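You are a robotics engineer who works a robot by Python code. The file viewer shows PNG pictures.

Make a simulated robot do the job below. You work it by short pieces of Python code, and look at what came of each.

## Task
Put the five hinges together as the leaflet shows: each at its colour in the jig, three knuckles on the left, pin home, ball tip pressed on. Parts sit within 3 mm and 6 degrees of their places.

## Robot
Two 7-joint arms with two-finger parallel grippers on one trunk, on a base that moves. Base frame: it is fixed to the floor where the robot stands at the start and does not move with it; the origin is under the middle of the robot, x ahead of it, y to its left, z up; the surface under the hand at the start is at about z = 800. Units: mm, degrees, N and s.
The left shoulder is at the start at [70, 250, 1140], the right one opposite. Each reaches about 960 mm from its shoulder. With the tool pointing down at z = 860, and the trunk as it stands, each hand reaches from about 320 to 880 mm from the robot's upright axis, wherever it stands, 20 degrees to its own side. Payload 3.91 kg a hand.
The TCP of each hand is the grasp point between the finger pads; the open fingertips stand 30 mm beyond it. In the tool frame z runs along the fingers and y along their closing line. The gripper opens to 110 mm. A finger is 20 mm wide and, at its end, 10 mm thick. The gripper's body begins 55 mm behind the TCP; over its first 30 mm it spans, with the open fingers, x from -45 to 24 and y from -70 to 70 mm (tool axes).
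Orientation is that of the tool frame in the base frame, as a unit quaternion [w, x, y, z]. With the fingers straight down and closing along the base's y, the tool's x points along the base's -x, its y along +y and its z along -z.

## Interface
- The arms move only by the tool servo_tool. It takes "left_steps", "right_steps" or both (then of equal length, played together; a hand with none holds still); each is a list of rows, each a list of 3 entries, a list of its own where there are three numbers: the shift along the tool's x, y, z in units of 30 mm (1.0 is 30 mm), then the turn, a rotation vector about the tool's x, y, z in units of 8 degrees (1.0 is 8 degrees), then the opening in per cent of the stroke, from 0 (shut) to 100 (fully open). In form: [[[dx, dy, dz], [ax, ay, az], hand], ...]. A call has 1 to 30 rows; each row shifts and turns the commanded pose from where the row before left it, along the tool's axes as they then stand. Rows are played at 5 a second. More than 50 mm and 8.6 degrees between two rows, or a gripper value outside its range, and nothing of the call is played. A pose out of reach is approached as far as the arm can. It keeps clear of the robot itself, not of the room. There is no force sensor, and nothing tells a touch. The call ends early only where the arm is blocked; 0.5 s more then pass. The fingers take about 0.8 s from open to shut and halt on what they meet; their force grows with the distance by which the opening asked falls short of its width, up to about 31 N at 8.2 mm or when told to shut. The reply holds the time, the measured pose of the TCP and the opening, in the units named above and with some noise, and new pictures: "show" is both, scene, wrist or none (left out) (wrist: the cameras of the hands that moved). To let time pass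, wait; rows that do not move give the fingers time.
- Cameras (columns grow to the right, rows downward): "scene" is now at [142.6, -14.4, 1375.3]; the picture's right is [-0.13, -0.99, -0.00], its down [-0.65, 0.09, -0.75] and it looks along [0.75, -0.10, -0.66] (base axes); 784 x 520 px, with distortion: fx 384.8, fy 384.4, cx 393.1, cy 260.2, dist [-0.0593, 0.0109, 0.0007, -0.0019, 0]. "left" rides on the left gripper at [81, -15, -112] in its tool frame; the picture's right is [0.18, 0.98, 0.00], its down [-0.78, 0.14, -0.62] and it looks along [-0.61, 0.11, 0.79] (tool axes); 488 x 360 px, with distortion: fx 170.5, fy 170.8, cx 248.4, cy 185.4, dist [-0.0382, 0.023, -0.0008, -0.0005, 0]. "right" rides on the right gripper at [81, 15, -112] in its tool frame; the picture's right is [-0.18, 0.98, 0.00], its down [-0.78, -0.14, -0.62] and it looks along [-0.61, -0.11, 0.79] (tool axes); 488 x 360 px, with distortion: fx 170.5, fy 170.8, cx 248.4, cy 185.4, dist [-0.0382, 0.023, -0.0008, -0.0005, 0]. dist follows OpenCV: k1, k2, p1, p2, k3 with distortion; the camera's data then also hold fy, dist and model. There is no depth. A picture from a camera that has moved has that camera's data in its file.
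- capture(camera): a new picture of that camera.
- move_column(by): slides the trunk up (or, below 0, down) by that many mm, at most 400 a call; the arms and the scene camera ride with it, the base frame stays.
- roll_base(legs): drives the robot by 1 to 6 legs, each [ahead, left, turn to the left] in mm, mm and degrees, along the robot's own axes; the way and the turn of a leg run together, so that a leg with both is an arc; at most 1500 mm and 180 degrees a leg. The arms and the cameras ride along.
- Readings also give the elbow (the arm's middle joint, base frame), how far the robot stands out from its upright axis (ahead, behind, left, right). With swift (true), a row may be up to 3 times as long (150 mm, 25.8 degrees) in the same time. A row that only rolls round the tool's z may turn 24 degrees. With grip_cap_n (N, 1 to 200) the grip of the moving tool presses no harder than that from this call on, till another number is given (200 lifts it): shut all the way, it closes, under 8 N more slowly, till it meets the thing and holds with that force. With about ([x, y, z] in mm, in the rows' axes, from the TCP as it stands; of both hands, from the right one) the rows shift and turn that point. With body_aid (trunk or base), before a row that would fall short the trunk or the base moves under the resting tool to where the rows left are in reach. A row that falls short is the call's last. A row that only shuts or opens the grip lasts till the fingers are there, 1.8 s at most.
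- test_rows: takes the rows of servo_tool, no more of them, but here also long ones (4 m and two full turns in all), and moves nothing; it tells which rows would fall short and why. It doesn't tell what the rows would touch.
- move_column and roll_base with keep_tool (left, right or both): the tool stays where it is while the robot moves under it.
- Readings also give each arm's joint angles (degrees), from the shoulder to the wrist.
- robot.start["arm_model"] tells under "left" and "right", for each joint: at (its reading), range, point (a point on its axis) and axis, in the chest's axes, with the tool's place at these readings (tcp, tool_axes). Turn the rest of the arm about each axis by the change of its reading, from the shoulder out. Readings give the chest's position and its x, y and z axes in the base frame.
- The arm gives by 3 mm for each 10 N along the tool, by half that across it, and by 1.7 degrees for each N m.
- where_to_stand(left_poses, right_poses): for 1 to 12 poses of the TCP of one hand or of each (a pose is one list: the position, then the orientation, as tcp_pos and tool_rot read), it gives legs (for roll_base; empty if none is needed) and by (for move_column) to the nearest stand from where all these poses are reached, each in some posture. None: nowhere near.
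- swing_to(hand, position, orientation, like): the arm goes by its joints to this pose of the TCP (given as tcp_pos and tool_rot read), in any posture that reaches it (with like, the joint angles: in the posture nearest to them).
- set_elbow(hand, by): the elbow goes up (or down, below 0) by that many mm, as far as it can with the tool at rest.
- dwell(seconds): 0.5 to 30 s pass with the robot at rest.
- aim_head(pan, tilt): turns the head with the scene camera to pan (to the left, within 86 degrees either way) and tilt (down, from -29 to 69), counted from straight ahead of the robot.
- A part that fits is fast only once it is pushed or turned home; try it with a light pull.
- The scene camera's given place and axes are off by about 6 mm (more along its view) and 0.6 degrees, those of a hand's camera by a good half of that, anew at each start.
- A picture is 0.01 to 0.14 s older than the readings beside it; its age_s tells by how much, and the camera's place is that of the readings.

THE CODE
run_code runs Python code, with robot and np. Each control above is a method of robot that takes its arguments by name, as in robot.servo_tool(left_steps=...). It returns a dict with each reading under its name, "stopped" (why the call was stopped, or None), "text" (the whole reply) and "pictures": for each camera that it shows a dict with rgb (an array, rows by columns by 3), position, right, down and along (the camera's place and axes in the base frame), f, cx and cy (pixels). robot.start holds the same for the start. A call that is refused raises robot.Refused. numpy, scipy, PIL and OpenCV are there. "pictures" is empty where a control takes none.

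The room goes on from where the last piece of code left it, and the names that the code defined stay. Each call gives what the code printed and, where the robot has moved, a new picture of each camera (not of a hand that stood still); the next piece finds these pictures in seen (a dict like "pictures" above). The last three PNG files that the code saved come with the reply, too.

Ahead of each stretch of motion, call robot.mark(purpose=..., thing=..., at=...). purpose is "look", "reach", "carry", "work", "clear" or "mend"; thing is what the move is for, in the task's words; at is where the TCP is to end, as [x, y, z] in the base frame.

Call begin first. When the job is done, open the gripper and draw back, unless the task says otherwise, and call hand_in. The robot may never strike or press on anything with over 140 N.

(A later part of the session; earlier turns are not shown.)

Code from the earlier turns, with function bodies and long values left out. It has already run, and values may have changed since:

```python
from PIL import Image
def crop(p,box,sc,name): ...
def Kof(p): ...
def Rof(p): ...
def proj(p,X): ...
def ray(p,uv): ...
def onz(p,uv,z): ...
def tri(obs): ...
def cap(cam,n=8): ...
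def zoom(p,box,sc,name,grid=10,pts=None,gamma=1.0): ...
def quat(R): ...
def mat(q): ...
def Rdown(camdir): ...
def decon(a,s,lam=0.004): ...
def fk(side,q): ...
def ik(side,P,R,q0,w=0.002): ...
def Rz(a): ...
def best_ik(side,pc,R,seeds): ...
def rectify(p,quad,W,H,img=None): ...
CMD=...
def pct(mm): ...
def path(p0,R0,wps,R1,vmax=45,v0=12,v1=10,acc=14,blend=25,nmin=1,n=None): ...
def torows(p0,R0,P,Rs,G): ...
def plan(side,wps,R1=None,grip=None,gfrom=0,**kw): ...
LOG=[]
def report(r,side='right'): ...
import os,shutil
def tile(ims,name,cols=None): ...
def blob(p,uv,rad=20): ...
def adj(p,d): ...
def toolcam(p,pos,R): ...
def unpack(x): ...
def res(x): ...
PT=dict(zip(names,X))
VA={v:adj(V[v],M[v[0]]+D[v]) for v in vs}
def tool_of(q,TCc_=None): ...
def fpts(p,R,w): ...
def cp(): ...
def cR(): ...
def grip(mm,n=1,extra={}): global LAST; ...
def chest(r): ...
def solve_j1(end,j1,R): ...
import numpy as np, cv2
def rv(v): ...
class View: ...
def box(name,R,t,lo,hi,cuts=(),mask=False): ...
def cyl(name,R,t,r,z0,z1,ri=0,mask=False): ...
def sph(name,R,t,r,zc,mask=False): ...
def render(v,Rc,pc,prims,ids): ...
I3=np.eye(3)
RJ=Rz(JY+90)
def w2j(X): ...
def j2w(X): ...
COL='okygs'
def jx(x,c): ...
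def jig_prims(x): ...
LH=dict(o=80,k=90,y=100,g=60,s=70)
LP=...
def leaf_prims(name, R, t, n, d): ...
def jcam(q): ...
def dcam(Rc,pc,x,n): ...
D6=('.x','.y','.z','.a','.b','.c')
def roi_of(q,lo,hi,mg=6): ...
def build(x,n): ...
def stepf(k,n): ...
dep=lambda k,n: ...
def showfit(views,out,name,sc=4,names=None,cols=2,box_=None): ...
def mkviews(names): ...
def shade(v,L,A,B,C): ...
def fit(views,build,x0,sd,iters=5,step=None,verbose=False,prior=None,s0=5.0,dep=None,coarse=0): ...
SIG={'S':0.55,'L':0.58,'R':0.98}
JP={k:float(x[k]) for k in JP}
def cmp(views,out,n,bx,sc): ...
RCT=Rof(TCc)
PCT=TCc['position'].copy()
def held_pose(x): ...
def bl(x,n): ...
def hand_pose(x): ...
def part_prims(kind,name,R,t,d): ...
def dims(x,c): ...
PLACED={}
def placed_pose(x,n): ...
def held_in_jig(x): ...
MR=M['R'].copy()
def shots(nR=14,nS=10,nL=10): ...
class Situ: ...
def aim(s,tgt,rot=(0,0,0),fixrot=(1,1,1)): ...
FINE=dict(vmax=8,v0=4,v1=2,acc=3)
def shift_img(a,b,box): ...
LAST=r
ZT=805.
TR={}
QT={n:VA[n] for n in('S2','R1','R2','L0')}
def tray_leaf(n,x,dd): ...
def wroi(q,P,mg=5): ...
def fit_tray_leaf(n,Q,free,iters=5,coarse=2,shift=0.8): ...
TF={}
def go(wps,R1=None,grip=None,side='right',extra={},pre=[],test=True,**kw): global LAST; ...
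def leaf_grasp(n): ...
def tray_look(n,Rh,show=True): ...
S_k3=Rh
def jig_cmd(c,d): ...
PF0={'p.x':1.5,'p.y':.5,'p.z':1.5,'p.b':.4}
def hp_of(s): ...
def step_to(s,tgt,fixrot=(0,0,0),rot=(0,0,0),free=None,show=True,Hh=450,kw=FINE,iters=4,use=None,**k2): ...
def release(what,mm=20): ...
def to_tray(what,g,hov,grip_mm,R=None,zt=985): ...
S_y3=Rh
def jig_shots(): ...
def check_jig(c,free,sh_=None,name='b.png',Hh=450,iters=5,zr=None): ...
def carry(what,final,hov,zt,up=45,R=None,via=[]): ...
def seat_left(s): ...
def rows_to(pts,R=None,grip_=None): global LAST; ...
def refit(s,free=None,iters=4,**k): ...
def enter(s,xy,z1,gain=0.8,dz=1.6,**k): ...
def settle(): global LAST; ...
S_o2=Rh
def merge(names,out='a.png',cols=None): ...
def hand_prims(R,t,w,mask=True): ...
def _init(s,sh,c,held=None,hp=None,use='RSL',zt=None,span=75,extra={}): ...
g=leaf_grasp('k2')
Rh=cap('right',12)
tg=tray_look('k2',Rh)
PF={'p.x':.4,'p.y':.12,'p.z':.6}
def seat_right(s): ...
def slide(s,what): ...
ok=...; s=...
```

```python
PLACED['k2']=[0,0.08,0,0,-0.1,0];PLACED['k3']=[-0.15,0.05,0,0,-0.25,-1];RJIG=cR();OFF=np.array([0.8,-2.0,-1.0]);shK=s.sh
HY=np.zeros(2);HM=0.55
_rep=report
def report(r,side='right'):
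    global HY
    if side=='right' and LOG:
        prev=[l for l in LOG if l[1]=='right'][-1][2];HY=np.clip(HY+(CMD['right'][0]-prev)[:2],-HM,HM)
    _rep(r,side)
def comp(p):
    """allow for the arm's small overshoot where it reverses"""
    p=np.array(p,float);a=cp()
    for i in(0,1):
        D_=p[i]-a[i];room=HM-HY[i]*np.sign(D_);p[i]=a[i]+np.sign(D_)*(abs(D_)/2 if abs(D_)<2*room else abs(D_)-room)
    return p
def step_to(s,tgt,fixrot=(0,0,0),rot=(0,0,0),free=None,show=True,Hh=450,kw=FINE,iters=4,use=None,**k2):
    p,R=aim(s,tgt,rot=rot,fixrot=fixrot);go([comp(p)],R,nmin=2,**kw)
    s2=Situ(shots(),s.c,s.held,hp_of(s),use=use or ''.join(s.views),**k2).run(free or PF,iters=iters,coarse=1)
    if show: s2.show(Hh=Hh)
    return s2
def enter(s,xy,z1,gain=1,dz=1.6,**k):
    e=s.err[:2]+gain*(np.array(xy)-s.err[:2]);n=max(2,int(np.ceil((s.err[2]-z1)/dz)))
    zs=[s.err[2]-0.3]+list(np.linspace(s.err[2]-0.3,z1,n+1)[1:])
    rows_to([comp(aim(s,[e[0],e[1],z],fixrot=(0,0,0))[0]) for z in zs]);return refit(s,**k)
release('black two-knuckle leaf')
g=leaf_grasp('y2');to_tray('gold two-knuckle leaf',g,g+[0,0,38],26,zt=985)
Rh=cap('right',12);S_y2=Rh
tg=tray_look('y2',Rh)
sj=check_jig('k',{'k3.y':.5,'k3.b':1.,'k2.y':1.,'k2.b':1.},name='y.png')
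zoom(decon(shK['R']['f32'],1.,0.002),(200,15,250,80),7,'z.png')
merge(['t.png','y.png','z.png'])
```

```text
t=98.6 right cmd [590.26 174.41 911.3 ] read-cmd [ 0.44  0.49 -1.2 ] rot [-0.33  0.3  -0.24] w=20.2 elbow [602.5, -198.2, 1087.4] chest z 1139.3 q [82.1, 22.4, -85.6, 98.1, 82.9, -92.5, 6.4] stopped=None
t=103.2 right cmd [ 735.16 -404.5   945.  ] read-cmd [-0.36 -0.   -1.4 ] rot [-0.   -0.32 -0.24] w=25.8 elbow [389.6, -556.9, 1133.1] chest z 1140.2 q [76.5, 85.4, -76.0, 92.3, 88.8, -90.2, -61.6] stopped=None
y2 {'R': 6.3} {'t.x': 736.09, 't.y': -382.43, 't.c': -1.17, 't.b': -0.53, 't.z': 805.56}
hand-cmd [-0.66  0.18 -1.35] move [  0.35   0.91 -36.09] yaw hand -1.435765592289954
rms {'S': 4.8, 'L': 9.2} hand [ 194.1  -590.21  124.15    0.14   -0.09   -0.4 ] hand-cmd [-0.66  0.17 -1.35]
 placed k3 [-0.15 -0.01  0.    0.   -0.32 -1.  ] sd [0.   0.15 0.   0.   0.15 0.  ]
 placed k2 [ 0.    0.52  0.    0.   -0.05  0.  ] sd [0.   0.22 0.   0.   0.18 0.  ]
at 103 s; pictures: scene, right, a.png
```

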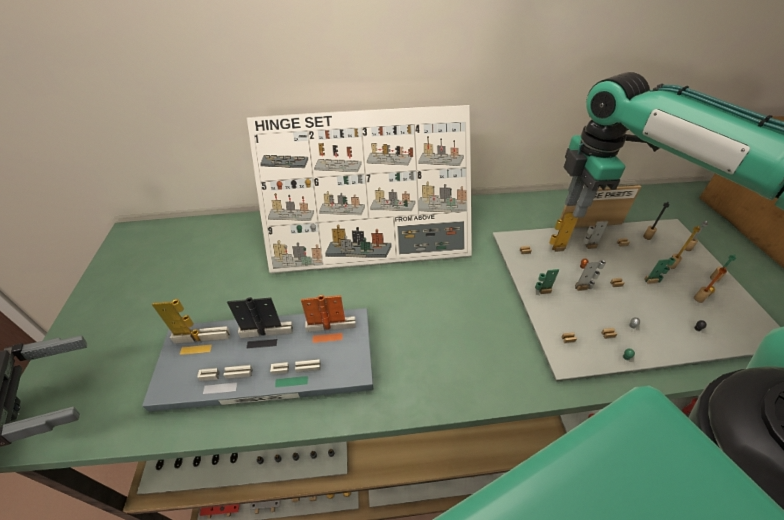

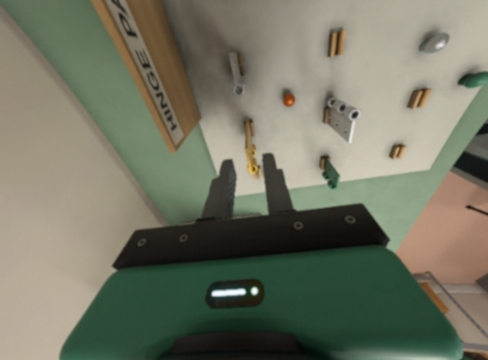

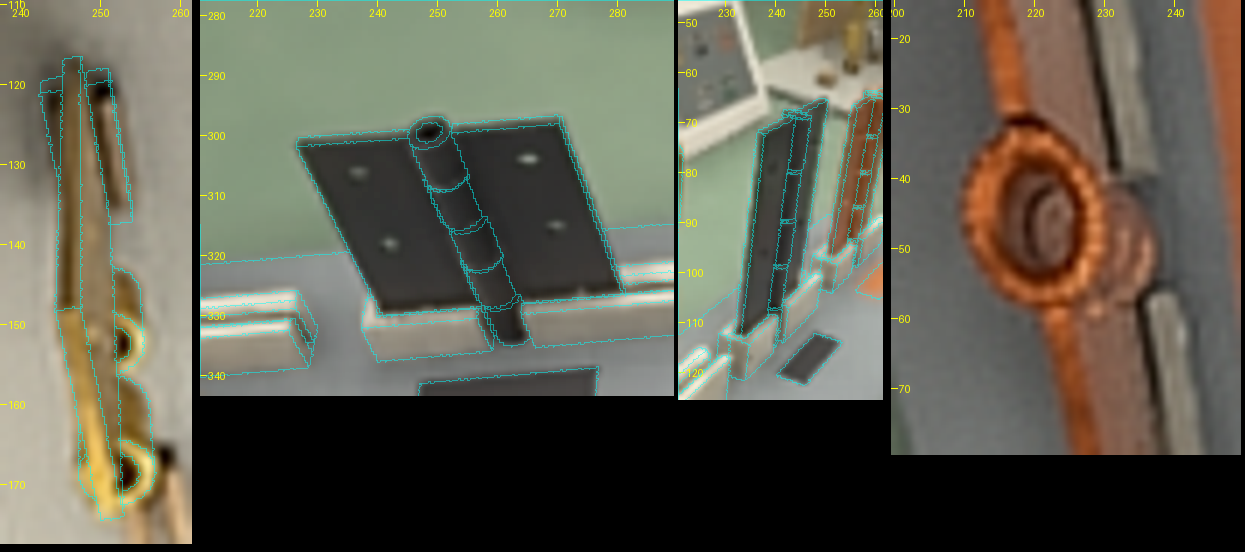

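```python
go([tg],vmax=14,v0=8,v1=4,acc=5)
grip(0)
carry('gold two-knuckle leaf',jig_cmd('y',[0,-21,102]),jig_cmd('y',[0,-35,102+24]),1050,up=45)
settle()
s=Situ(shots(),'y','y2',[-21,-0.5,102.5,0.15,0,0.1]).run({**PF0,'p.y':.2},iters=5,coarse=2);s.show(Hh=550)
```

```text
t=104.7 right cmd [ 735.51 -403.59  908.91] read-cmd [-0.81 -0.31 -0.21] rot [-0.   -0.32 -0.24] w=25.8 elbow [394.2, -552.5, 1129.2] chest z 1140.2 q [73.3, 84.9, -77.5, 91.9, 88.3, -85.5, -61.4] stopped=None
t=105.2 right cmd [ 735.51 -403.59  908.91] read-cmd [-1.11 -0.41 -0.51] rot [-0.   -0.   -0.16] w=2.1 elbow [394.2, -552.5, 1129.2] chest z 1140.2 q [73.3, 84.8, -77.5, 91.8, 88.4, -85.7, -61.6] stopped=None
t=111.0 right cmd [592.66 270.37 946.5 ] read-cmd [ 2.74 -0.17  0.4 ] rot [-0.33 -0.03 -0.16] w=2.0 elbow [596.8, -102.3, 1120.2] chest z 1137.4 q [87.0, 8.8, -85.8, 82.2, 86.2, -93.5, 4.5] stopped=None
rms {'R': 3.3, 'S': 4.6, 'L': 7.7} hand [ 42.23  79.92 125.7   -0.29  -0.07   0.01] hand-cmd [ 2.16 -1.88 -1.3 ]
 held in tool [-20.17  -0.35 102.54   0.15   0.2    0.1 ]  -> from axis [  2.09 -15.53  23.  ] rot [-0.48 -0.22 -0.09]
at 112 s; pictures: scene, right, a.png
```

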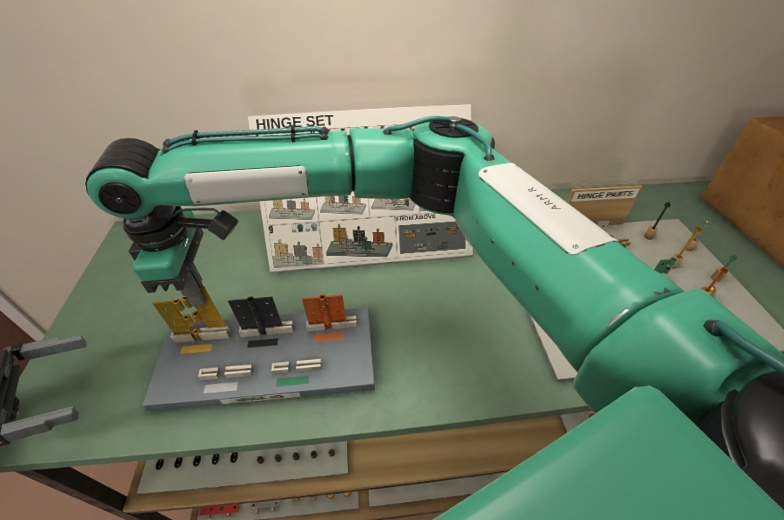

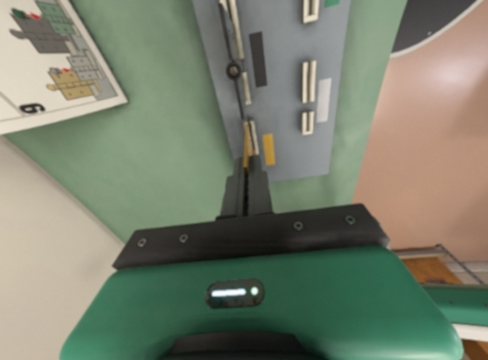

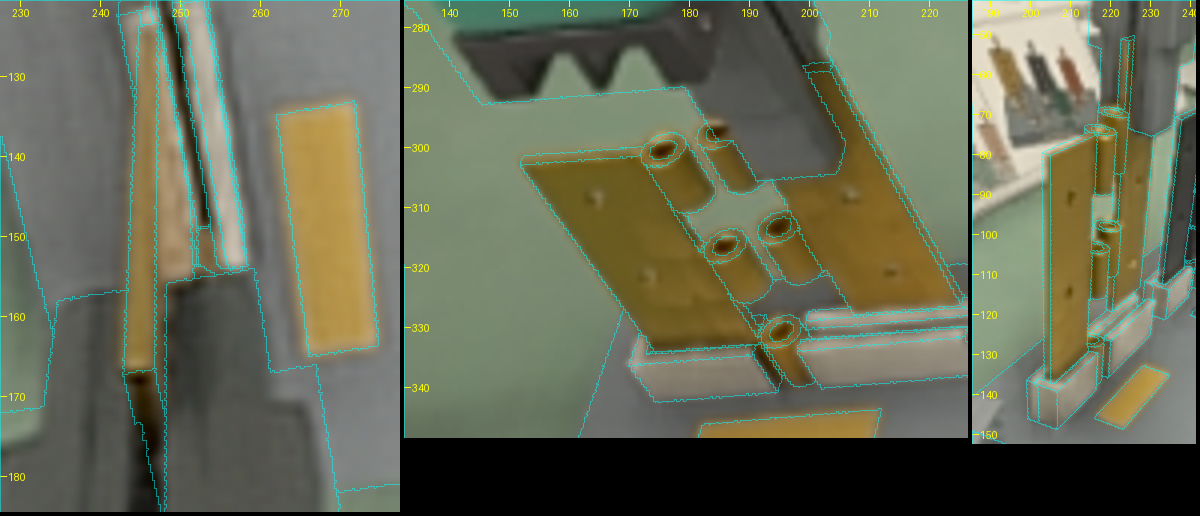

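```python
def seat_right(s):
    h=JP['h'+s.c];c=s.c
    s=step_to(s,[0,-14.3,h+1.5],fixrot=(0.7,0.5,0.7),show=False)
    if abs(s.err[0])>1.6: return s,False
    yk=float(np.clip(s.err[1],-16,-13))
    s=enter(s,[0 if abs(s.err[0])>0.3 else s.err[0],yk],h-6)
    if s.err[2]>h-3.5: return s,False
    s=step_to(s,[0. if abs(s.err[0])>0.3 else s.err[0],s.err[1]+0.3,-1.0],kw=dict(vmax=3,v0=2,v1=1.5,acc=1),show=False)
    return s,s.err[2]<0.3
def slide(s,what):
    c=s.c;robot.mark(purpose='work',thing=what,at=(cp()+[0,-s.err[1],0]).round(1).tolist())
    fr={**PF,c+'3.y':.4,c+'3.b':.4}
    a=cp();d=-s.err[1]-3.8
    rows_to([a+RJ@[0,d*t,z] for t,z in((.2,0),(.45,0),(.7,0.2),(.9,0.5),(1,0.6))])
    s=refit(s,fr)
    if s.err[1]<-7: return s,False
    go([cp()+RJ@[-0.4*s.err[0],0.5*(PLACED[c+'3'][1]+s.x[c+'3.y'])-s.err[1]-0.2,0]],vmax=2,v0=2,v1=1.5,acc=1,nmin=2)
    return refit(s,fr),True
s,ok=seat_right(s)
if ok: s,ok=slide(s,'gold two-knuckle leaf')
s.show(Hh=450,overlay='both')
```

```text
t=112.3 right cmd [590.8  271.02 943.3 ] read-cmd [ 3.    0.98 -0.  ] rot [-0.18 -0.13 -0.22] w=2.0 elbow [590.5, -102.0, 1114.7] chest z 1137.4 q [86.6, 8.8, -85.8, 82.6, 85.9, -93.0, 4.8] stopped=None
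rms {'R': 3.3, 'S': 4.5, 'L': 7.5} hand [ 40.51  80.61 122.75   0.22  -0.     0.04] hand-cmd [ 2.3  -1.82 -1.05]
 held in tool [-20.11  -0.33 102.3    0.15   0.2    0.1 ]  -> from axis [  0.22 -13.99  20.46] rot [ 0.03 -0.15 -0.06]
t=114.1 right cmd [590.8  271.02 935.26] read-cmd [ 2.6   0.18 -2.26] rot [-0.34 -0.13 -0.22] w=2.0 elbow [598.2, -100.1, 1113.3] chest z 1137.3 q [85.9, 8.9, -86.2, 82.7, 85.3, -92.5, 4.8] stopped=None
rms {'R': 3.5, 'S': 4.7, 'L': 7.2} hand [ 39.97  80.44 113.94   0.21   0.04   0.07] hand-cmd [ 1.76 -1.99 -1.82]
 held in tool [-19.98  -0.34 102.16   0.15   0.2    0.1 ]  -> from axis [ -0.4  -14.31  11.78] rot [ 0.01 -0.11 -0.03]
t=115.5 right cmd [591.   271.32 922.48] read-cmd [1.8  0.48 0.62] rot [-0.34 -0.13 -0.31] w=2.0 elbow [589.4, -102.4, 1101.8] chest z 1137.4 q [85.0, 8.8, -86.7, 82.5, 84.4, -91.7, 4.8] stopped=None
rms {'R': 3.5, 'S': 4.7, 'L': 7.4} hand [ 40.32  81.21 101.47   0.11   0.35   0.03] hand-cmd [ 1.91 -1.51 -1.51]
 held in tool [-20.04  -0.35 102.22   0.15   0.2    0.1 ]  -> from axis [ -0.59 -13.65  -0.77] rot [-0.08  0.2  -0.07]
t=116.8 right cmd [591.18 281.16 923.08] read-cmd [ 1.32 -2.76 -0.48] rot [-0.59 -0.05 -0.31] w=2.0 elbow [589.6, -90.8, 1106.3] chest z 1137.4 q [85.0, 7.3, -86.7, 80.5, 84.5, -92.1, 4.2] stopped=None
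rms {'R': 3.7, 'S': 4.2, 'L': 6.9} hand [ 40.18  89.14 101.68  -0.17   0.26   0.03] hand-cmd [ 1.77 -3.43 -1.91]
 held in tool [-20.17  -0.4  102.44   0.15   0.2    0.1 ]  -> from axis [-0.51 -6.1  -0.89] rot [-0.37  0.11 -0.06]
 placed y3 [-0.08 -0.54  0.    0.   -0.39 -0.75] sd [0.   0.19 0.   0.   0.15 0.  ]
t=117.7 right cmd [591.48 286.54 923.08] read-cmd [ 0.92 -0.84  0.12] rot [-0.43 -0.05 -0.22] w=2.0 elbow [590.8, -88.9, 1104.2] chest z 1137.4 q [85.0, 6.5, -86.6, 79.5, 84.4, -91.9, 4.0] stopped=None
rms {'R': 3.8, 'S': 4.1, 'L': 7.0} hand [ 39.78  95.51 101.78  -0.07   0.05   0.05] hand-cmd [ 1.17 -2.44 -1.8 ]
 held in tool [-19.99  -0.43 102.39   0.15   0.2    0.1 ]  -> from axis [-0.51  0.27 -0.7 ] rot [-0.26 -0.1  -0.05]
 placed y3 [-0.08 -0.35  0.    0.   -0.22 -0.75] sd [0.   0.2  0.   0.   0.15 0.  ]
at 118 s; pictures: scene, right, a.png
```

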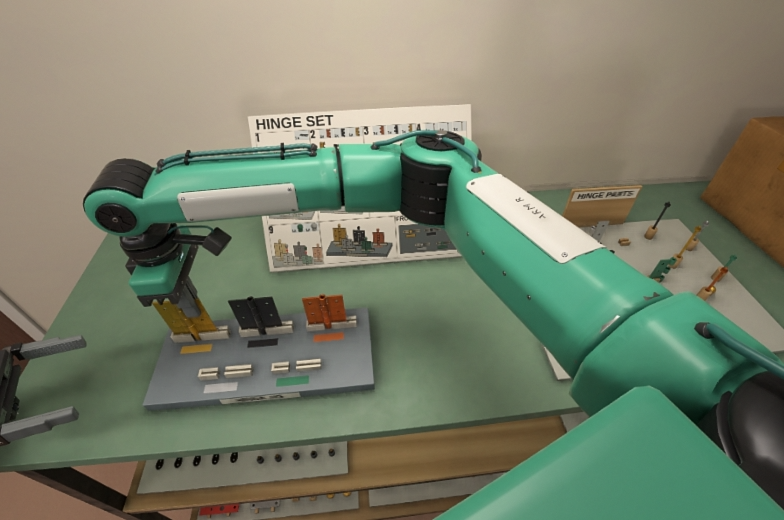

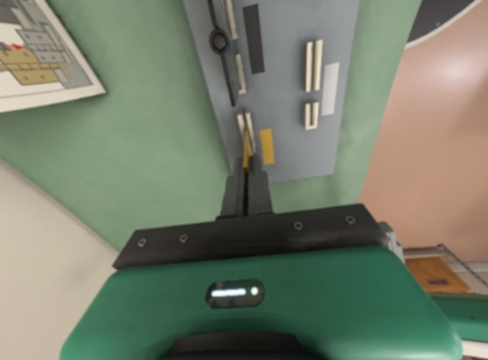

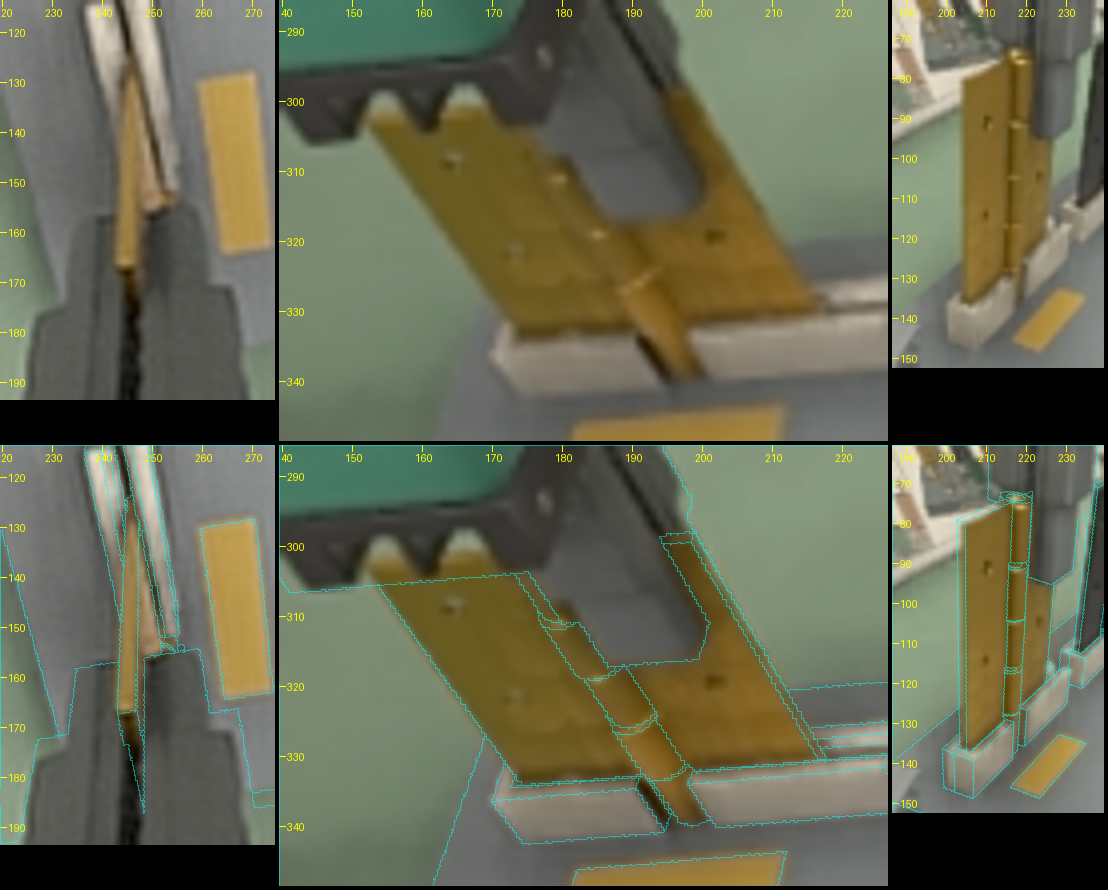

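```python
go([comp(cp()+RJ@[0.1,-0.6,0])],nmin=1,**FINE)
s=refit(s,{**PF,'y3.y':.4,'y3.b':.4})
Dk=decon(S_k3['f32'],1.,0.002)
tile([zoom(Dk,(195,55,245,100),10,None),zoom(Dk,(290,38,365,78),10,None),zoom(Dk,(378,0,488,92),7,None),zoom(decon(S_y3['f32'],1.,0.002),(305,112,372,165),9,None)],'a.png',2)
```

```text
t=118.2 right cmd [591.53 286.24 923.08] read-cmd [ 0.67 -0.94  0.12] rot [-0.18 -0.13 -0.31] w=2.0 elbow [590.8, -86.5, 1107.1] chest z 1137.3 q [85.0, 6.7, -86.5, 79.9, 84.3, -91.7, 4.1] stopped=None
rms {'R': 3.8, 'S': 4.0, 'L': 6.8} hand [ 40.18  95.45 101.56   0.06   0.26   0.09] hand-cmd [ 1.53 -2.2  -2.02]
 held in tool [-19.57  -0.48 102.24   0.15   0.2    0.1 ]  -> from axis [-0.45  0.03 -0.73] rot [-0.13  0.11 -0.01]
 placed y3 [-0.08 -0.32  0.    0.   -0.28 -0.75] sd [0.   0.2  0.   0.   0.16 0.  ]
at 118 s; pictures: scene, a.png
```

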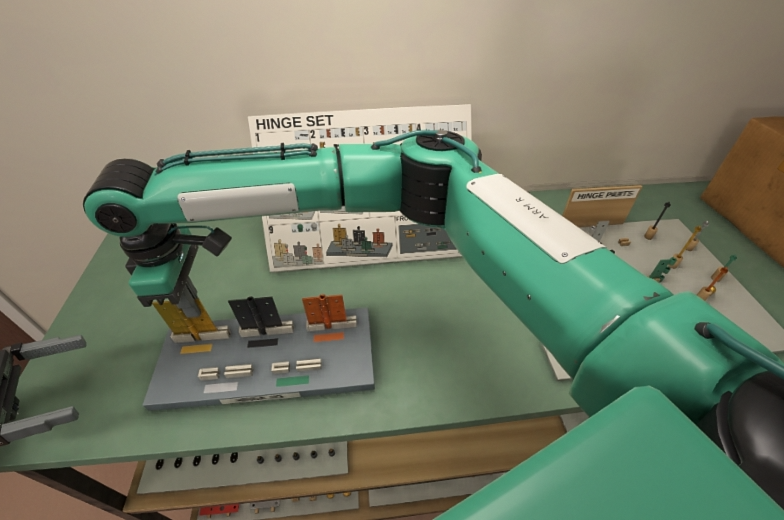

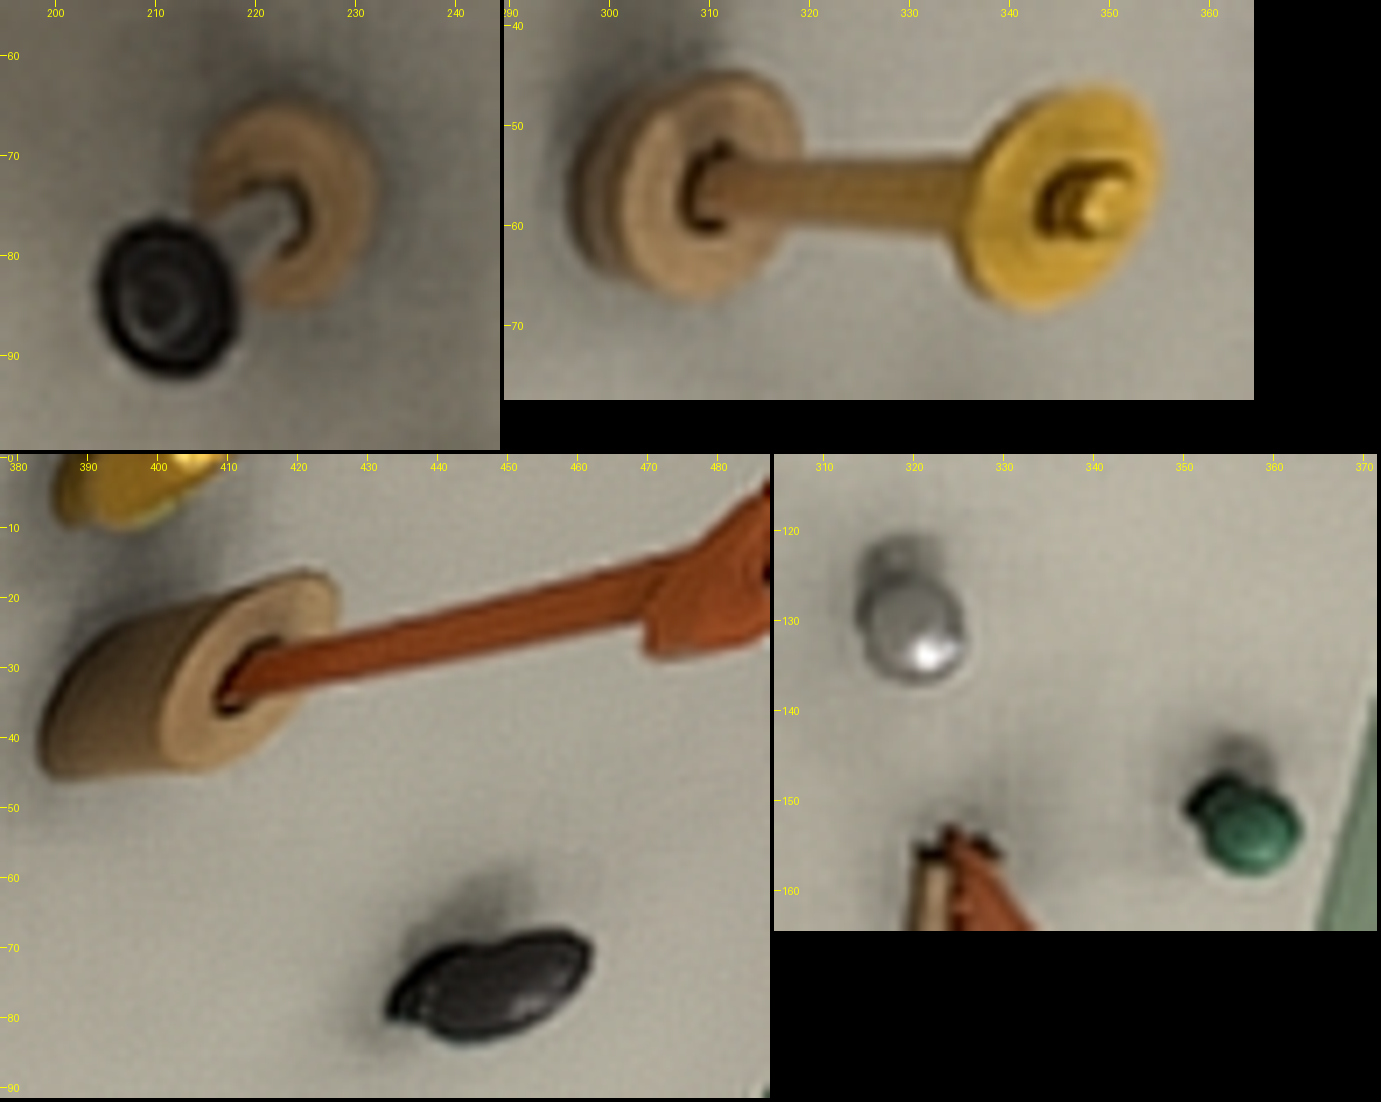

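```python
def pin_prims(name,R,t,d):
    # origin at the tip
    L=d['Ls'];P=[cyl(name+'sh',R,t,d['rs'],d['tp'],L),cyl(name+'sh',R,t,d['rs']*.75,d['tp']*.5,d['tp']),cyl(name+'sh',R,t,d['rs']*.45,0,d['tp']*.5),cyl(name+'hd',R,t,d['rh'],L,L+d['hh']),cyl(name+'st',R,t,d['rt'],L+d['hh'],L+d['hh']+d['ht'])]
    return P
def ball_prims(name,R,t,d): return [cyl(name+'co',R,t,d['rc'],0,d['zb']-2),sph(name+'ba',R,t,d['rB'],d['zb'])]
PARTF={'p':pin_prims,'b':ball_prims}
for c in COL: LP[c].update(Ls=LH[c]-3.,rs=2.4,tp=2.,rh=5.6,hh=3.,rt=2.,ht=5.,rc=5.3,zb=13.,rB=7.5)
for c in COL:
    TR[c+'p']=dict(x=PT[c+'p'][0],y=PT[c+'p'][1],c=0.);TR[c+'b']=dict(x=PT[c+'b'][0],y=PT[c+'b'][1],c=0.)
_tl=tray_leaf
def tray_leaf(n,x,dd):
    if n[1] in'23': return _tl(n,x,dd)
    t=np.array([x['t.x'],x['t.y'],x['t.z']])
    if n[1]=='b': return ball_prims('b',I3,t,dd)
    return pin_prims('p',rv([x['t.a'],x['t.b'],0]),t,dd)+[cyl('ho',I3,t,x.get('hr',10.),0,x.get('hz',24.),3.2)]
for c in COL: LP[c].update(hr=10.,hz=24.)
QT2={'S2':VA['S2'],'R1':VA['R1'],'Rk':adj(S_k3,MR),'Ry':adj(S_y3,MR),'R0':VA['R0'],'R2':VA['R2'],'Ro':adj(S_o2,MR),'Rz':adj(S_y2,MR),'R5':QT['R5']}
ims=[]
for n in('yp','kp','op'):
    Q={k:QT2[k] for k in('S2','R1','Rk')+(('R0',) if n=='op' else())}
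    x_,v_,o_=TF[n]=fit_tray_leaf(n,Q,{'t.x':2,'t.y':2,'t.a':1,'t.b':1.,'Ls':3,'rs':.5,'rh':1,'hh':1.5,'rt':.7,'ht':2,'hr':1,'hz':3},iters=7,coarse=2)
    showfit(v_,o_,'t.png',sc=7,cols=6);ims.append(Image.open('t.png').copy())
for n,ks in(('ob',('S2','R1','R2','Ro','Rz','R5')),('sb',('S2','R1','Ry','Ro')),('kb',('S2','Rk','R0')),('gb',('Ry','Ro','R0'))):
    x_,v_,o_=TF[n]=fit_tray_leaf(n,{k:QT2[k] for k in ks},{'t.x':2,'t.y':2,'rc':1,'zb':2,'rB':1},iters=7,coarse=2)
    if n in('ob','kb'):showfit(v_,o_,'t.png',sc=7,cols=6);ims.append(Image.open('t.png').copy())
os.remove('t.png');tile(ims,'a.png',1)
```

```text
yp {'S2': 9.1, 'R1': 3.4, 'Rk': 4.3} {'t.x': 655.5, 't.y': -622.97, 't.a': -0.08, 't.b': 0.05, 'Ls': 98.88, 'rs': 2.26, 'rh': 5.52, 'hh': 3.78, 'rt': 2.08, 'ht': 4.3, 'hr': 9.08, 'hz': 26.18}
kp {'S2': 5.7, 'R1': 7.4, 'Rk': 3.1} {'t.x': 745.19, 't.y': -625.05, 't.a': -0.01, 't.b': 0.14, 'Ls': 88.01, 'rs': 1.99, 'rh': 5.27, 'hh': 3.99, 'rt': 2.3, 'ht': 6.08, 'hr': 9.15, 'hz': 25.7}
op {'S2': 8.9, 'R1': 6.0, 'R0': 6.1} {'t.x': 565.48, 't.y': -622.19, 't.a': -0.12, 't.b': 0.21, 'Ls': 77.1, 'rs': 2.13, 'rh': 5.21, 'hh': 4.23, 'rt': 2.2, 'ht': 4.3, 'hr': 9.87, 'hz': 24.27}
ob {'S2': 8.5, 'R1': 2.7, 'R2': 5.7, 'Ro': 7.6, 'Rz': 6.5, 'R5': 3.6} {'t.x': 678.66, 't.y': -432.69, 'rc': 8.32, 'zb': 11.77, 'rB': 6.8}
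sb {'S2': 8.7, 'R1': 4.3, 'Ry': 6.7, 'Ro': 4.8} {'t.x': 526.07, 't.y': -454.7, 'rc': 8.0, 'zb': 13.92, 'rB': 5.55}
kb {'S2': 5.3, 'Rk': 4.7, 'R0': 3.2} {'t.x': 502.17, 't.y': -572.02, 'rc': 5.78, 'zb': 12.73, 'rB': 7.27}
gb {'Ry': 6.4, 'Ro': 4.6, 'R0': 3.4} {'t.x': 468.29, 't.y': -408.14, 'rc': 7.96, 'zb': 11.4, 'rB': 7.14}
at 118 s; pictures: a.png
```

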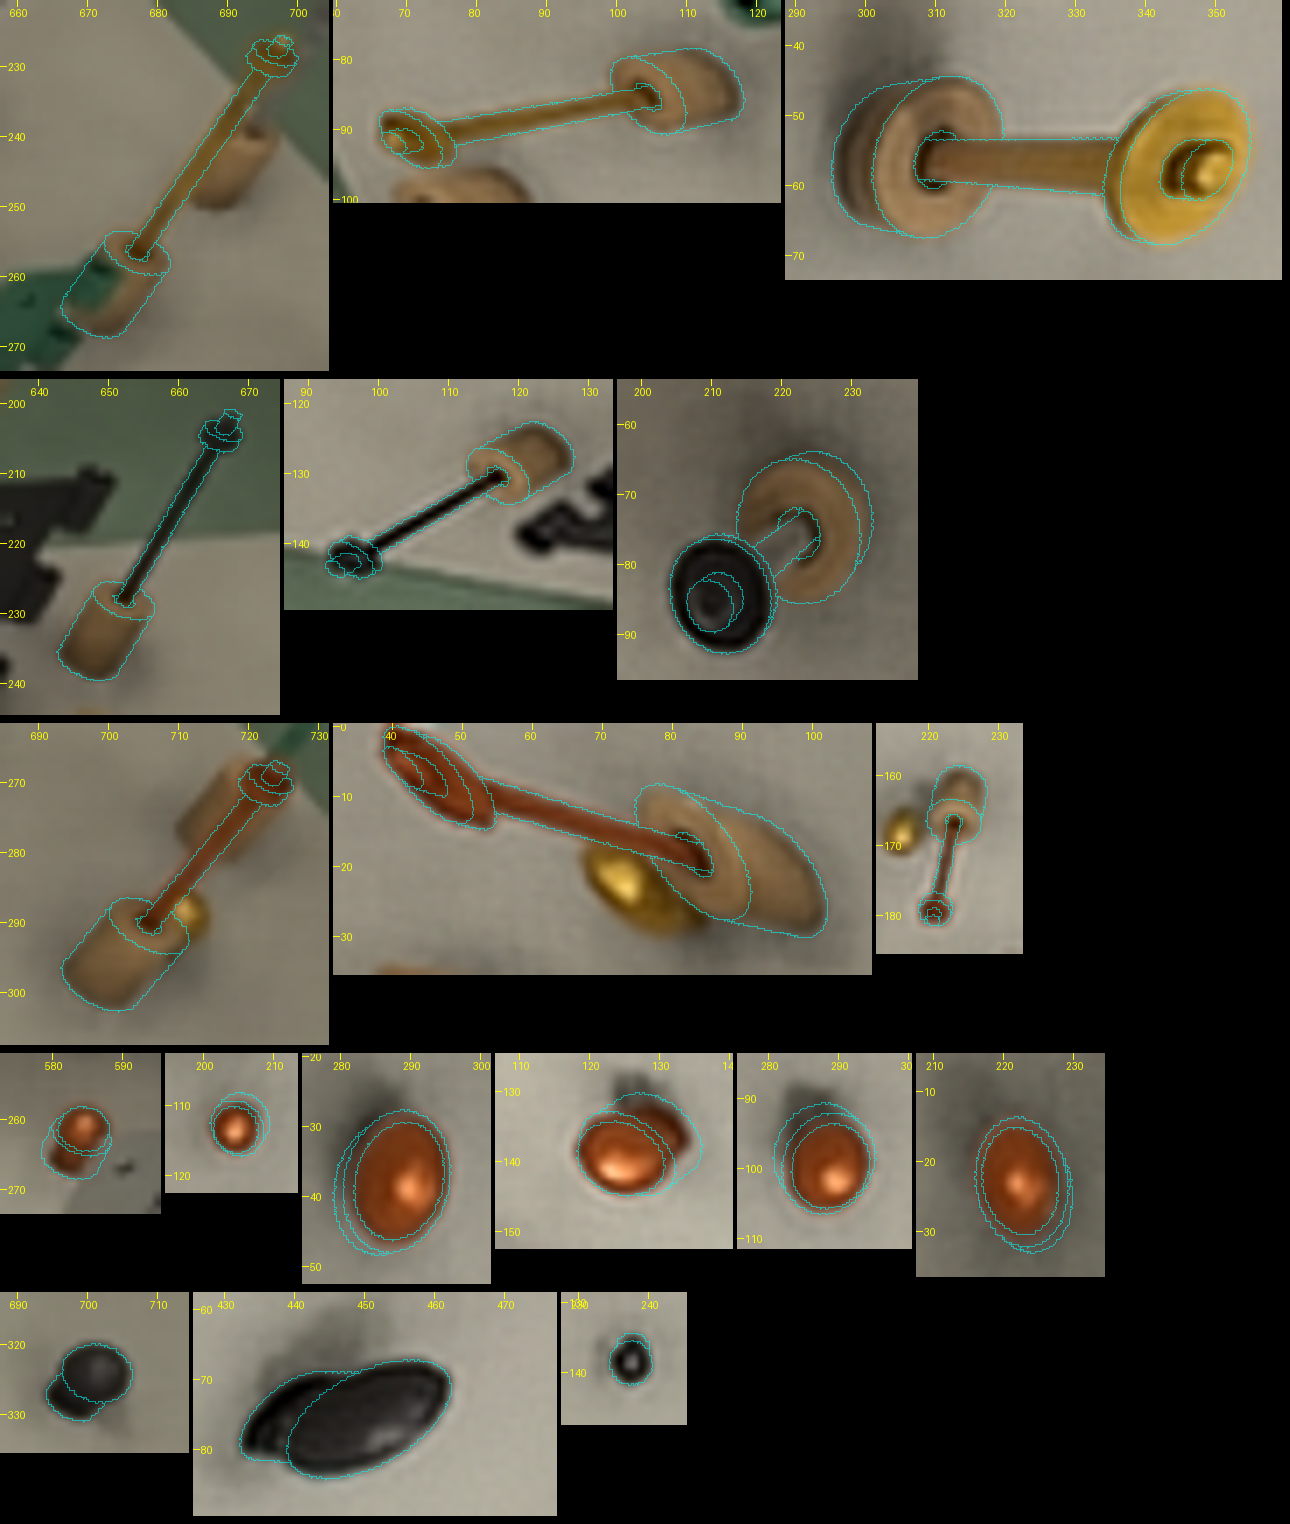

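```python
for c in COL: LP[c].update(Ls=LH[c]-2.,rs=2.2,tp=2.,rh=5.4,hh=4.,rt=2.1,ht=5.,rc=5.5,zb=12.7,rB=7.3,hr=9.2,hz=26.)
for n in('yp','kp','op','kb','ob','gb','sb'): TR[n].update(x=TF[n][0]['t.x'],y=TF[n][0]['t.y'])
PLACED['y2']=[-0.3,0.0,0,0,0,0];PLACED['y3']=[-0.1,-0.35,0,0,-0.28,-0.75]
def pin_grasp(c): d=TR[c+'p'];return np.array([d['x'],d['y'],ZT+LP[c]['Ls']+30])
def pin_look(c,Rh):
    q=adj(Rh,MR);x_,v_,o_=fit_tray_leaf(c+'p',{'R':q},{'t.x':4,'t.y':4,'t.a':.4,'t.b':.5,'t.z':.7},iters=6,coarse=3,shift=0)
    p,R=tool_of(q);gp=np.array([x_['t.x'],x_['t.y'],x_['t.z']])+rv([x_['t.a'],x_['t.b'],0])@[0,0,LP[c]['Ls']]+[0,0,30]
    print('hand-cmd',p-cp(),'move',gp-p);showfit(v_,o_,'t.png',sc=8)
    return cp()+gp-p-np.array([0.4,0,0])
release('gold two-knuckle leaf')
g=pin_grasp('o');to_tray('orange pin',g,g+[0,0,20],26,zt=990)
settle()
Rh=cap('right',12);S_op=Rh;Sx=cap('scene',8)
tg=pin_look('o',Rh)
sj=check_jig('y',{'y3.y':.5,'y3.b':1.,'y2.y':1.,'y2.b':1.,'y2.x':.3},name='y.png')
merge(['t.png','y.png'])
```

```text
t=118.8 right cmd [591.53 286.24 923.08] read-cmd [ 0.77 -0.74 -0.18] rot [-0.26 -0.21 -0.31] w=20.0 elbow [590.8, -86.5, 1107.1] chest z 1137.4 q [84.9, 6.6, -86.6, 79.8, 84.3, -91.7, 4.2] stopped=None
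t=124.9 right cmd [ 565.48 -622.19  933.  ] read-cmd [ 0.42  0.59 -0.1 ] rot [-0.16  0.    0.  ] w=26.0 elbow [198.9, -600.1, 1156.8] chest z 1136.5 q [82.8, 114.9, -88.3, 94.5, 92.5, -84.8, -88.9] stopped=None
op {'R': 4.2} {'t.x': 564.73, 't.y': -620.12, 't.a': -0.16, 't.b': 0.12, 't.z': 805.31}
hand-cmd [ 0.01  0.26 -0.48] move [ -0.59   2.02 -19.21]
rms {'S': 4.9, 'L': 9.3} hand [  29.06 -810.84  113.02   -0.19    0.16   -0.26] hand-cmd [ 0.    0.26 -0.48]
 placed y3 [-0.1  -0.63  0.    0.   -0.35 -0.75] sd [0.   0.15 0.   0.   0.11 0.  ]
 placed y2 [-0.42 -0.07  0.    0.   -0.2   0.  ] sd [0.21 0.24 0.   0.   0.2  0.  ]
at 125 s; pictures: scene, right, a.png
```

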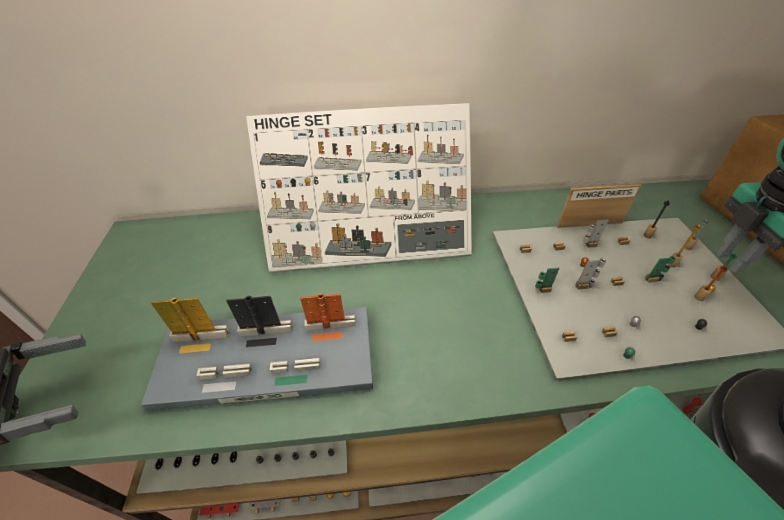

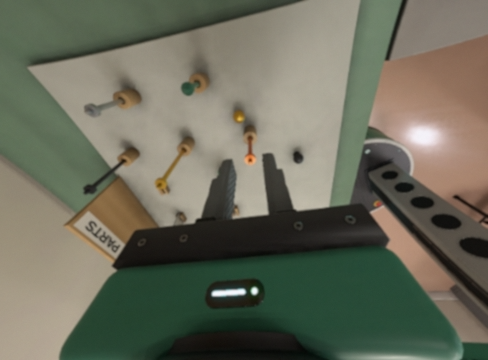

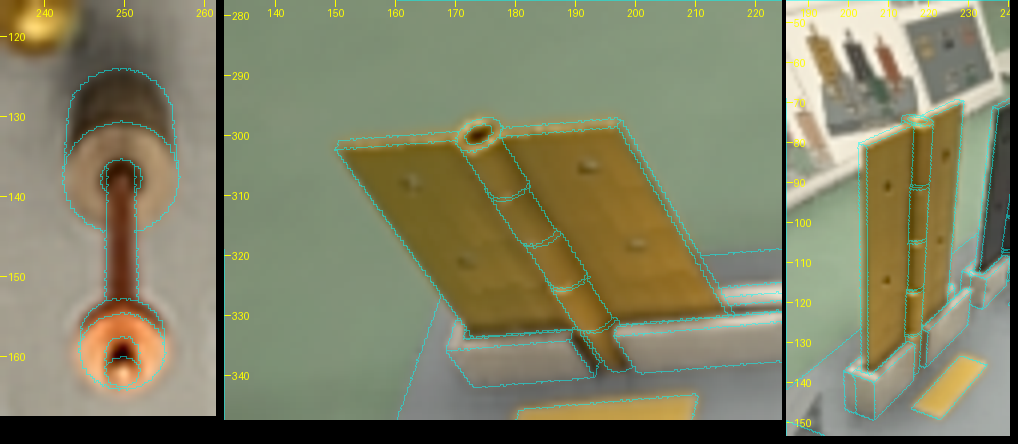

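```python
go([comp(tg+[0,0,-0.8])],vmax=8,v0=6,v1=3,acc=3)
Rg=cap('right',10);Sg=cap('scene',8)
def pin_in_tool(c,Rp,holder=True,hp=None,free=None,w=None):
    d=dict(LP[c]);hp=hp or [0,-0.4,29.5+d['Ls'],0,0,0];x=dict(d);x.update({'p'+k:float(v) for k,v in zip(D6,hp)})
    def b(x,n):
        R,t=held_pose(x);return RCT,PCT,pin_prims('p',R,t,x)+([cyl('ho',R,t,x['hr'],0,x['hz'],3.2)] if holder else [])+hand_prims(I3,np.zeros(3),w or LAST['right_gripper_width'])[2:]
    vv={'R':View(Rp,(232,105,268,182),SIG['R'],ss=5)}
    x,o,sg=fit(vv,b,x,free or {'p.x':2,'p.y':2,'p.z':1.5,'p.a':.4,'p.b':.4},iters=7,coarse=2,step=lambda k,n:0.3)
    hp=[x['p'+k] for k in D6];R,t=held_pose(x);print('pin',np.array(hp),'tip',t,'head underside',t+R@[0,0,x['Ls']],'rms',o['R'][3],{k:round(x[k],2) for k in (free or {}) if '.' not in k},{k:round(float(v),2) for k,v in sg.items()})
    showfit(vv,o,'t.png',sc=8);return hp
hp=pin_in_tool('o',Rg)
zoom(Sg,(695,240,760,305),9,'z.png');merge(['t.png','z.png'])
```

```text
t=126.5 right cmd [ 564.49 -621.18  912.99] read-cmd [ 0.31  0.88 -1.09] rot [-0.16  0.    0.  ] w=26.0 elbow [194.2, -600.0, 1153.2] chest z 1136.1 q [83.6, 114.8, -91.6, 94.7, 92.0, -82.3, -88.7] stopped=None
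pin [ -1.3   -1.94 107.41  -0.08   0.03   0.  ] tip [ -1.24  -1.82 107.41] head underside [-1.29 -1.92 29.41] rms 4.184437093126143 {} {'p.x': 0.51, 'p.y': 0.16, 'p.z': 0.79, 'p.a': 0.16, 'p.b': 0.22}
at 127 s; pictures: scene, right, a.png
```

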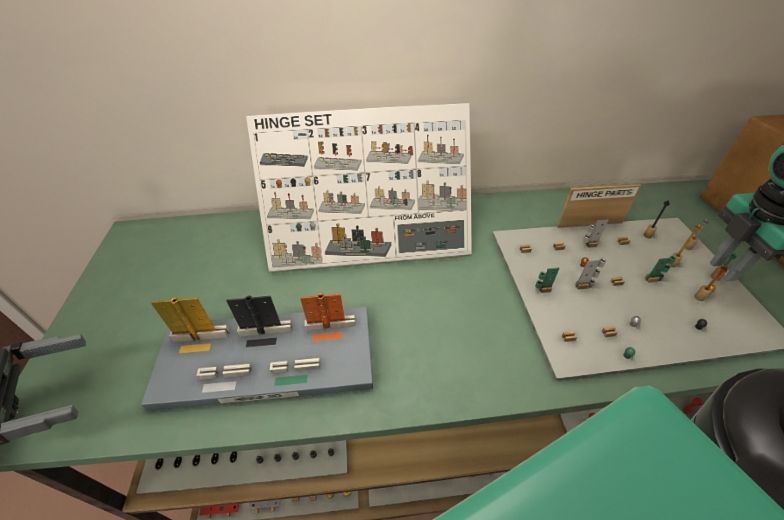

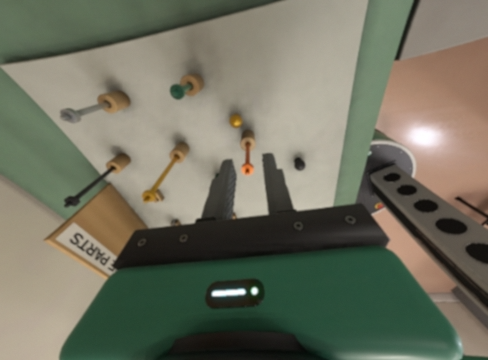

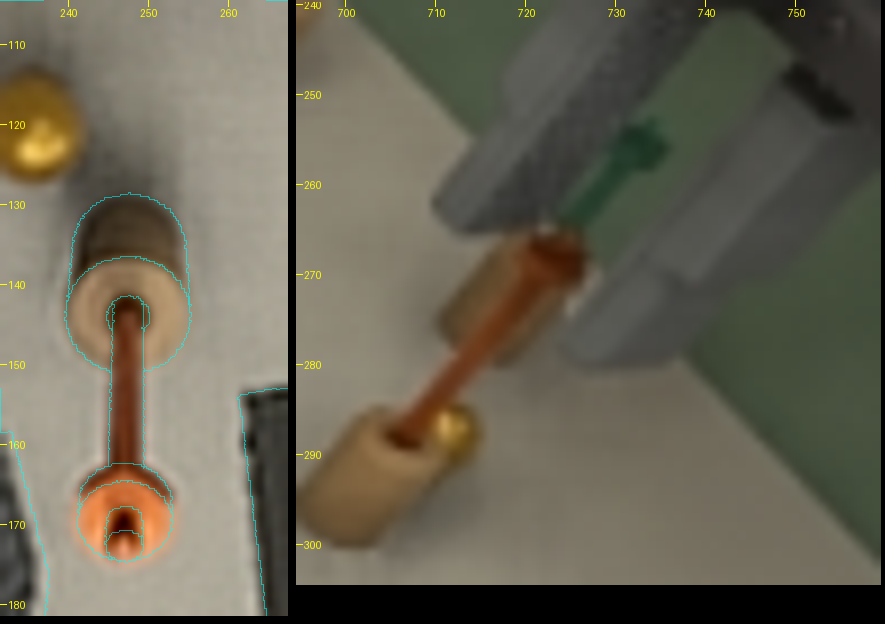

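```python
rows_to([comp(cp()+cR()@[0,-1.5,0.2])],grip_=16)
grip(0)
Rg2=cap('right',8);hp=pin_in_tool('o',Rg2);os.rename('t.png','z.png')
robot.mark(purpose='carry',thing='orange pin',at=jig_cmd('o',[0,0,110]).round(1).tolist())
go([cp()+[0,0,45]],vmax=20,v0=5,v1=15,acc=6)
Rg3=cap('right',10);hp=pin_in_tool('o',Rg3,holder=False,hp=hp,free={'p.x':1,'p.y':1,'p.z':.7,'p.a':2,'p.b':2})
merge(['z.png','t.png'])
```

```text
t=127.1 right cmd [ 565.24 -621.2   912.79] read-cmd [ 0.06  1.4  -1.09] rot [-0.16  0.16  0.  ] w=15.9 elbow [193.9, -599.8, 1151.7] chest z 1136.2 q [83.5, 114.7, -91.6, 94.7, 92.0, -82.3, -88.6] stopped=None
t=127.7 right cmd [ 565.24 -621.2   912.79] read-cmd [ 0.56  0.3  -0.49] rot [-0.16  0.16  0.  ] w=9.9 elbow [194.1, -601.9, 1153.0] chest z 1136.2 q [83.5, 114.6, -91.6, 94.5, 92.1, -82.3, -88.7] stopped=None
pin [ -1.29  -0.63 107.11   0.09   0.07   0.  ] tip [ -1.19  -0.77 107.11] head underside [-1.28 -0.65 29.11] rms 4.649566714906953 {} {'p.x': 0.62, 'p.y': 0.27, 'p.z': 1.01, 'p.a': 0.23, 'p.b': 0.26}
t=128.9 right cmd [ 565.24 -621.2   957.79] read-cmd [-2.34  0.6  -0.59] rot [-0.16  0.16  0.  ] w=9.9 elbow [192.0, -597.3, 1156.7] chest z 1136.2 q [82.9, 115.2, -84.8, 94.8, 92.8, -88.6, -88.7] stopped=None
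pin [ -1.35  -0.73 107.16   0.27  -0.71   0.  ] tip [ -2.49  -1.17 107.13] head underside [-1.52 -0.8  29.14] rms 4.548091063933935 {} {'p.x': 0.46, 'p.y': 0.41, 'p.z': 0.64, 'p.a': 0.2, 'p.b': 0.37}
at 129 s; pictures: scene, right, a.png
```

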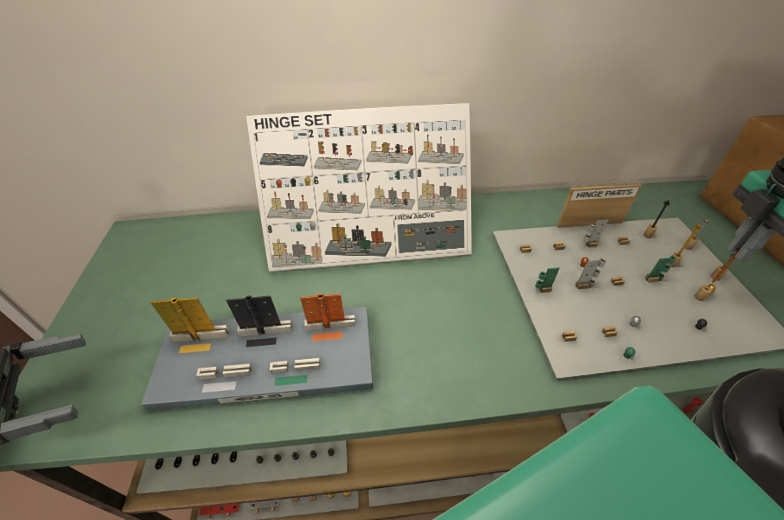

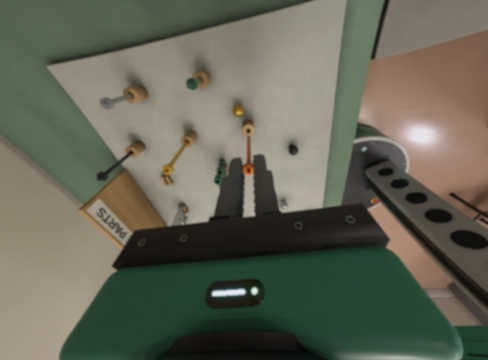

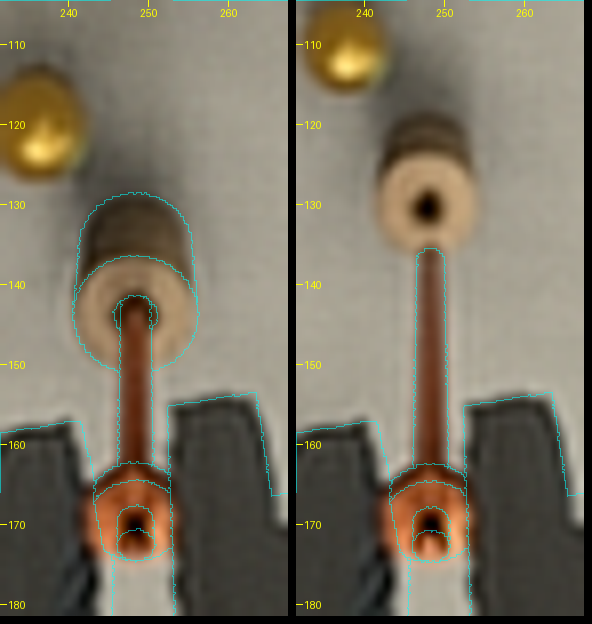

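```python
OFF=np.array([0.2,-1.8,-0.5])
hov=jig_cmd('o',[-1,-2,80+7+107]);a=cp()
go([a+[0,5,70],[578,-300,1040],np.r_[hov[:2],1045],hov],RJIG,blend=[45,60,25],vmax=45,v0=20,v1=5,acc=10)
settle()
def pin_free(c,first=True): 
    f={'p.x':.6,'p.y':.3,'p.z':.7,'p.a':1.,'p.b':1.5,c+'3.b':.4,c+'3.y':.3}
    if first: f[c+':Ls']=2.
    return f
s=Situ(shots(),'o','op',hp,zt=190).run({**pin_free('o'),'o:rs':.3,'o:tp':1.},iters=6,coarse=2,verbose=True)
s.show(Hh=520,overlay='both',zr=(50,150))
```

```text
t=134.3 right cmd [ 588.88   83.61 1014.  ] read-cmd [-0.58 -0.31 -0.3 ] rot [ 0.16  0.3  -0.24] w=9.9 elbow [598.0, -286.0, 1148.8] chest z 1137.5 q [91.1, 35.2, -81.0, 109.5, 94.1, -98.6, 5.8] stopped=None
0 R:3.58 S:6.66 L:8.30 step 1.44 L.y
1 R:3.52 S:6.61 L:8.25 step 1.56 L.y
2 R:3.39 S:6.33 L:11.18 step 0.73 o:Ls
3 R:3.15 S:6.19 L:10.99 step 0.39 L.z
4 R:3.14 S:6.18 L:10.79 step 0.37 L.z
5 R:3.14 S:6.16 L:10.69 step 0.2 L.y
rms {'R': 3.1, 'S': 6.1, 'L': 10.7} hand [  39.9  -106.07  192.81    0.15    0.3     0.08] hand-cmd [ 0.23 -1.08 -1.69]
 held in tool [ -0.65  -0.73 106.72   0.31  -0.09   0.  ]  -> from axis [-0.31 -0.22 86.09] rot [ 0.23 -0.01  0.08]
 placed o3 [ 0.   -0.1   0.    0.   -0.23  0.2 ] sd [0.   0.14 0.   0.   0.16 0.  ]
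  {'o:Ls': 78.12, 'o:rs': 2.29, 'o:tp': 2.46}
at 135 s; pictures: scene, right, a.png
```

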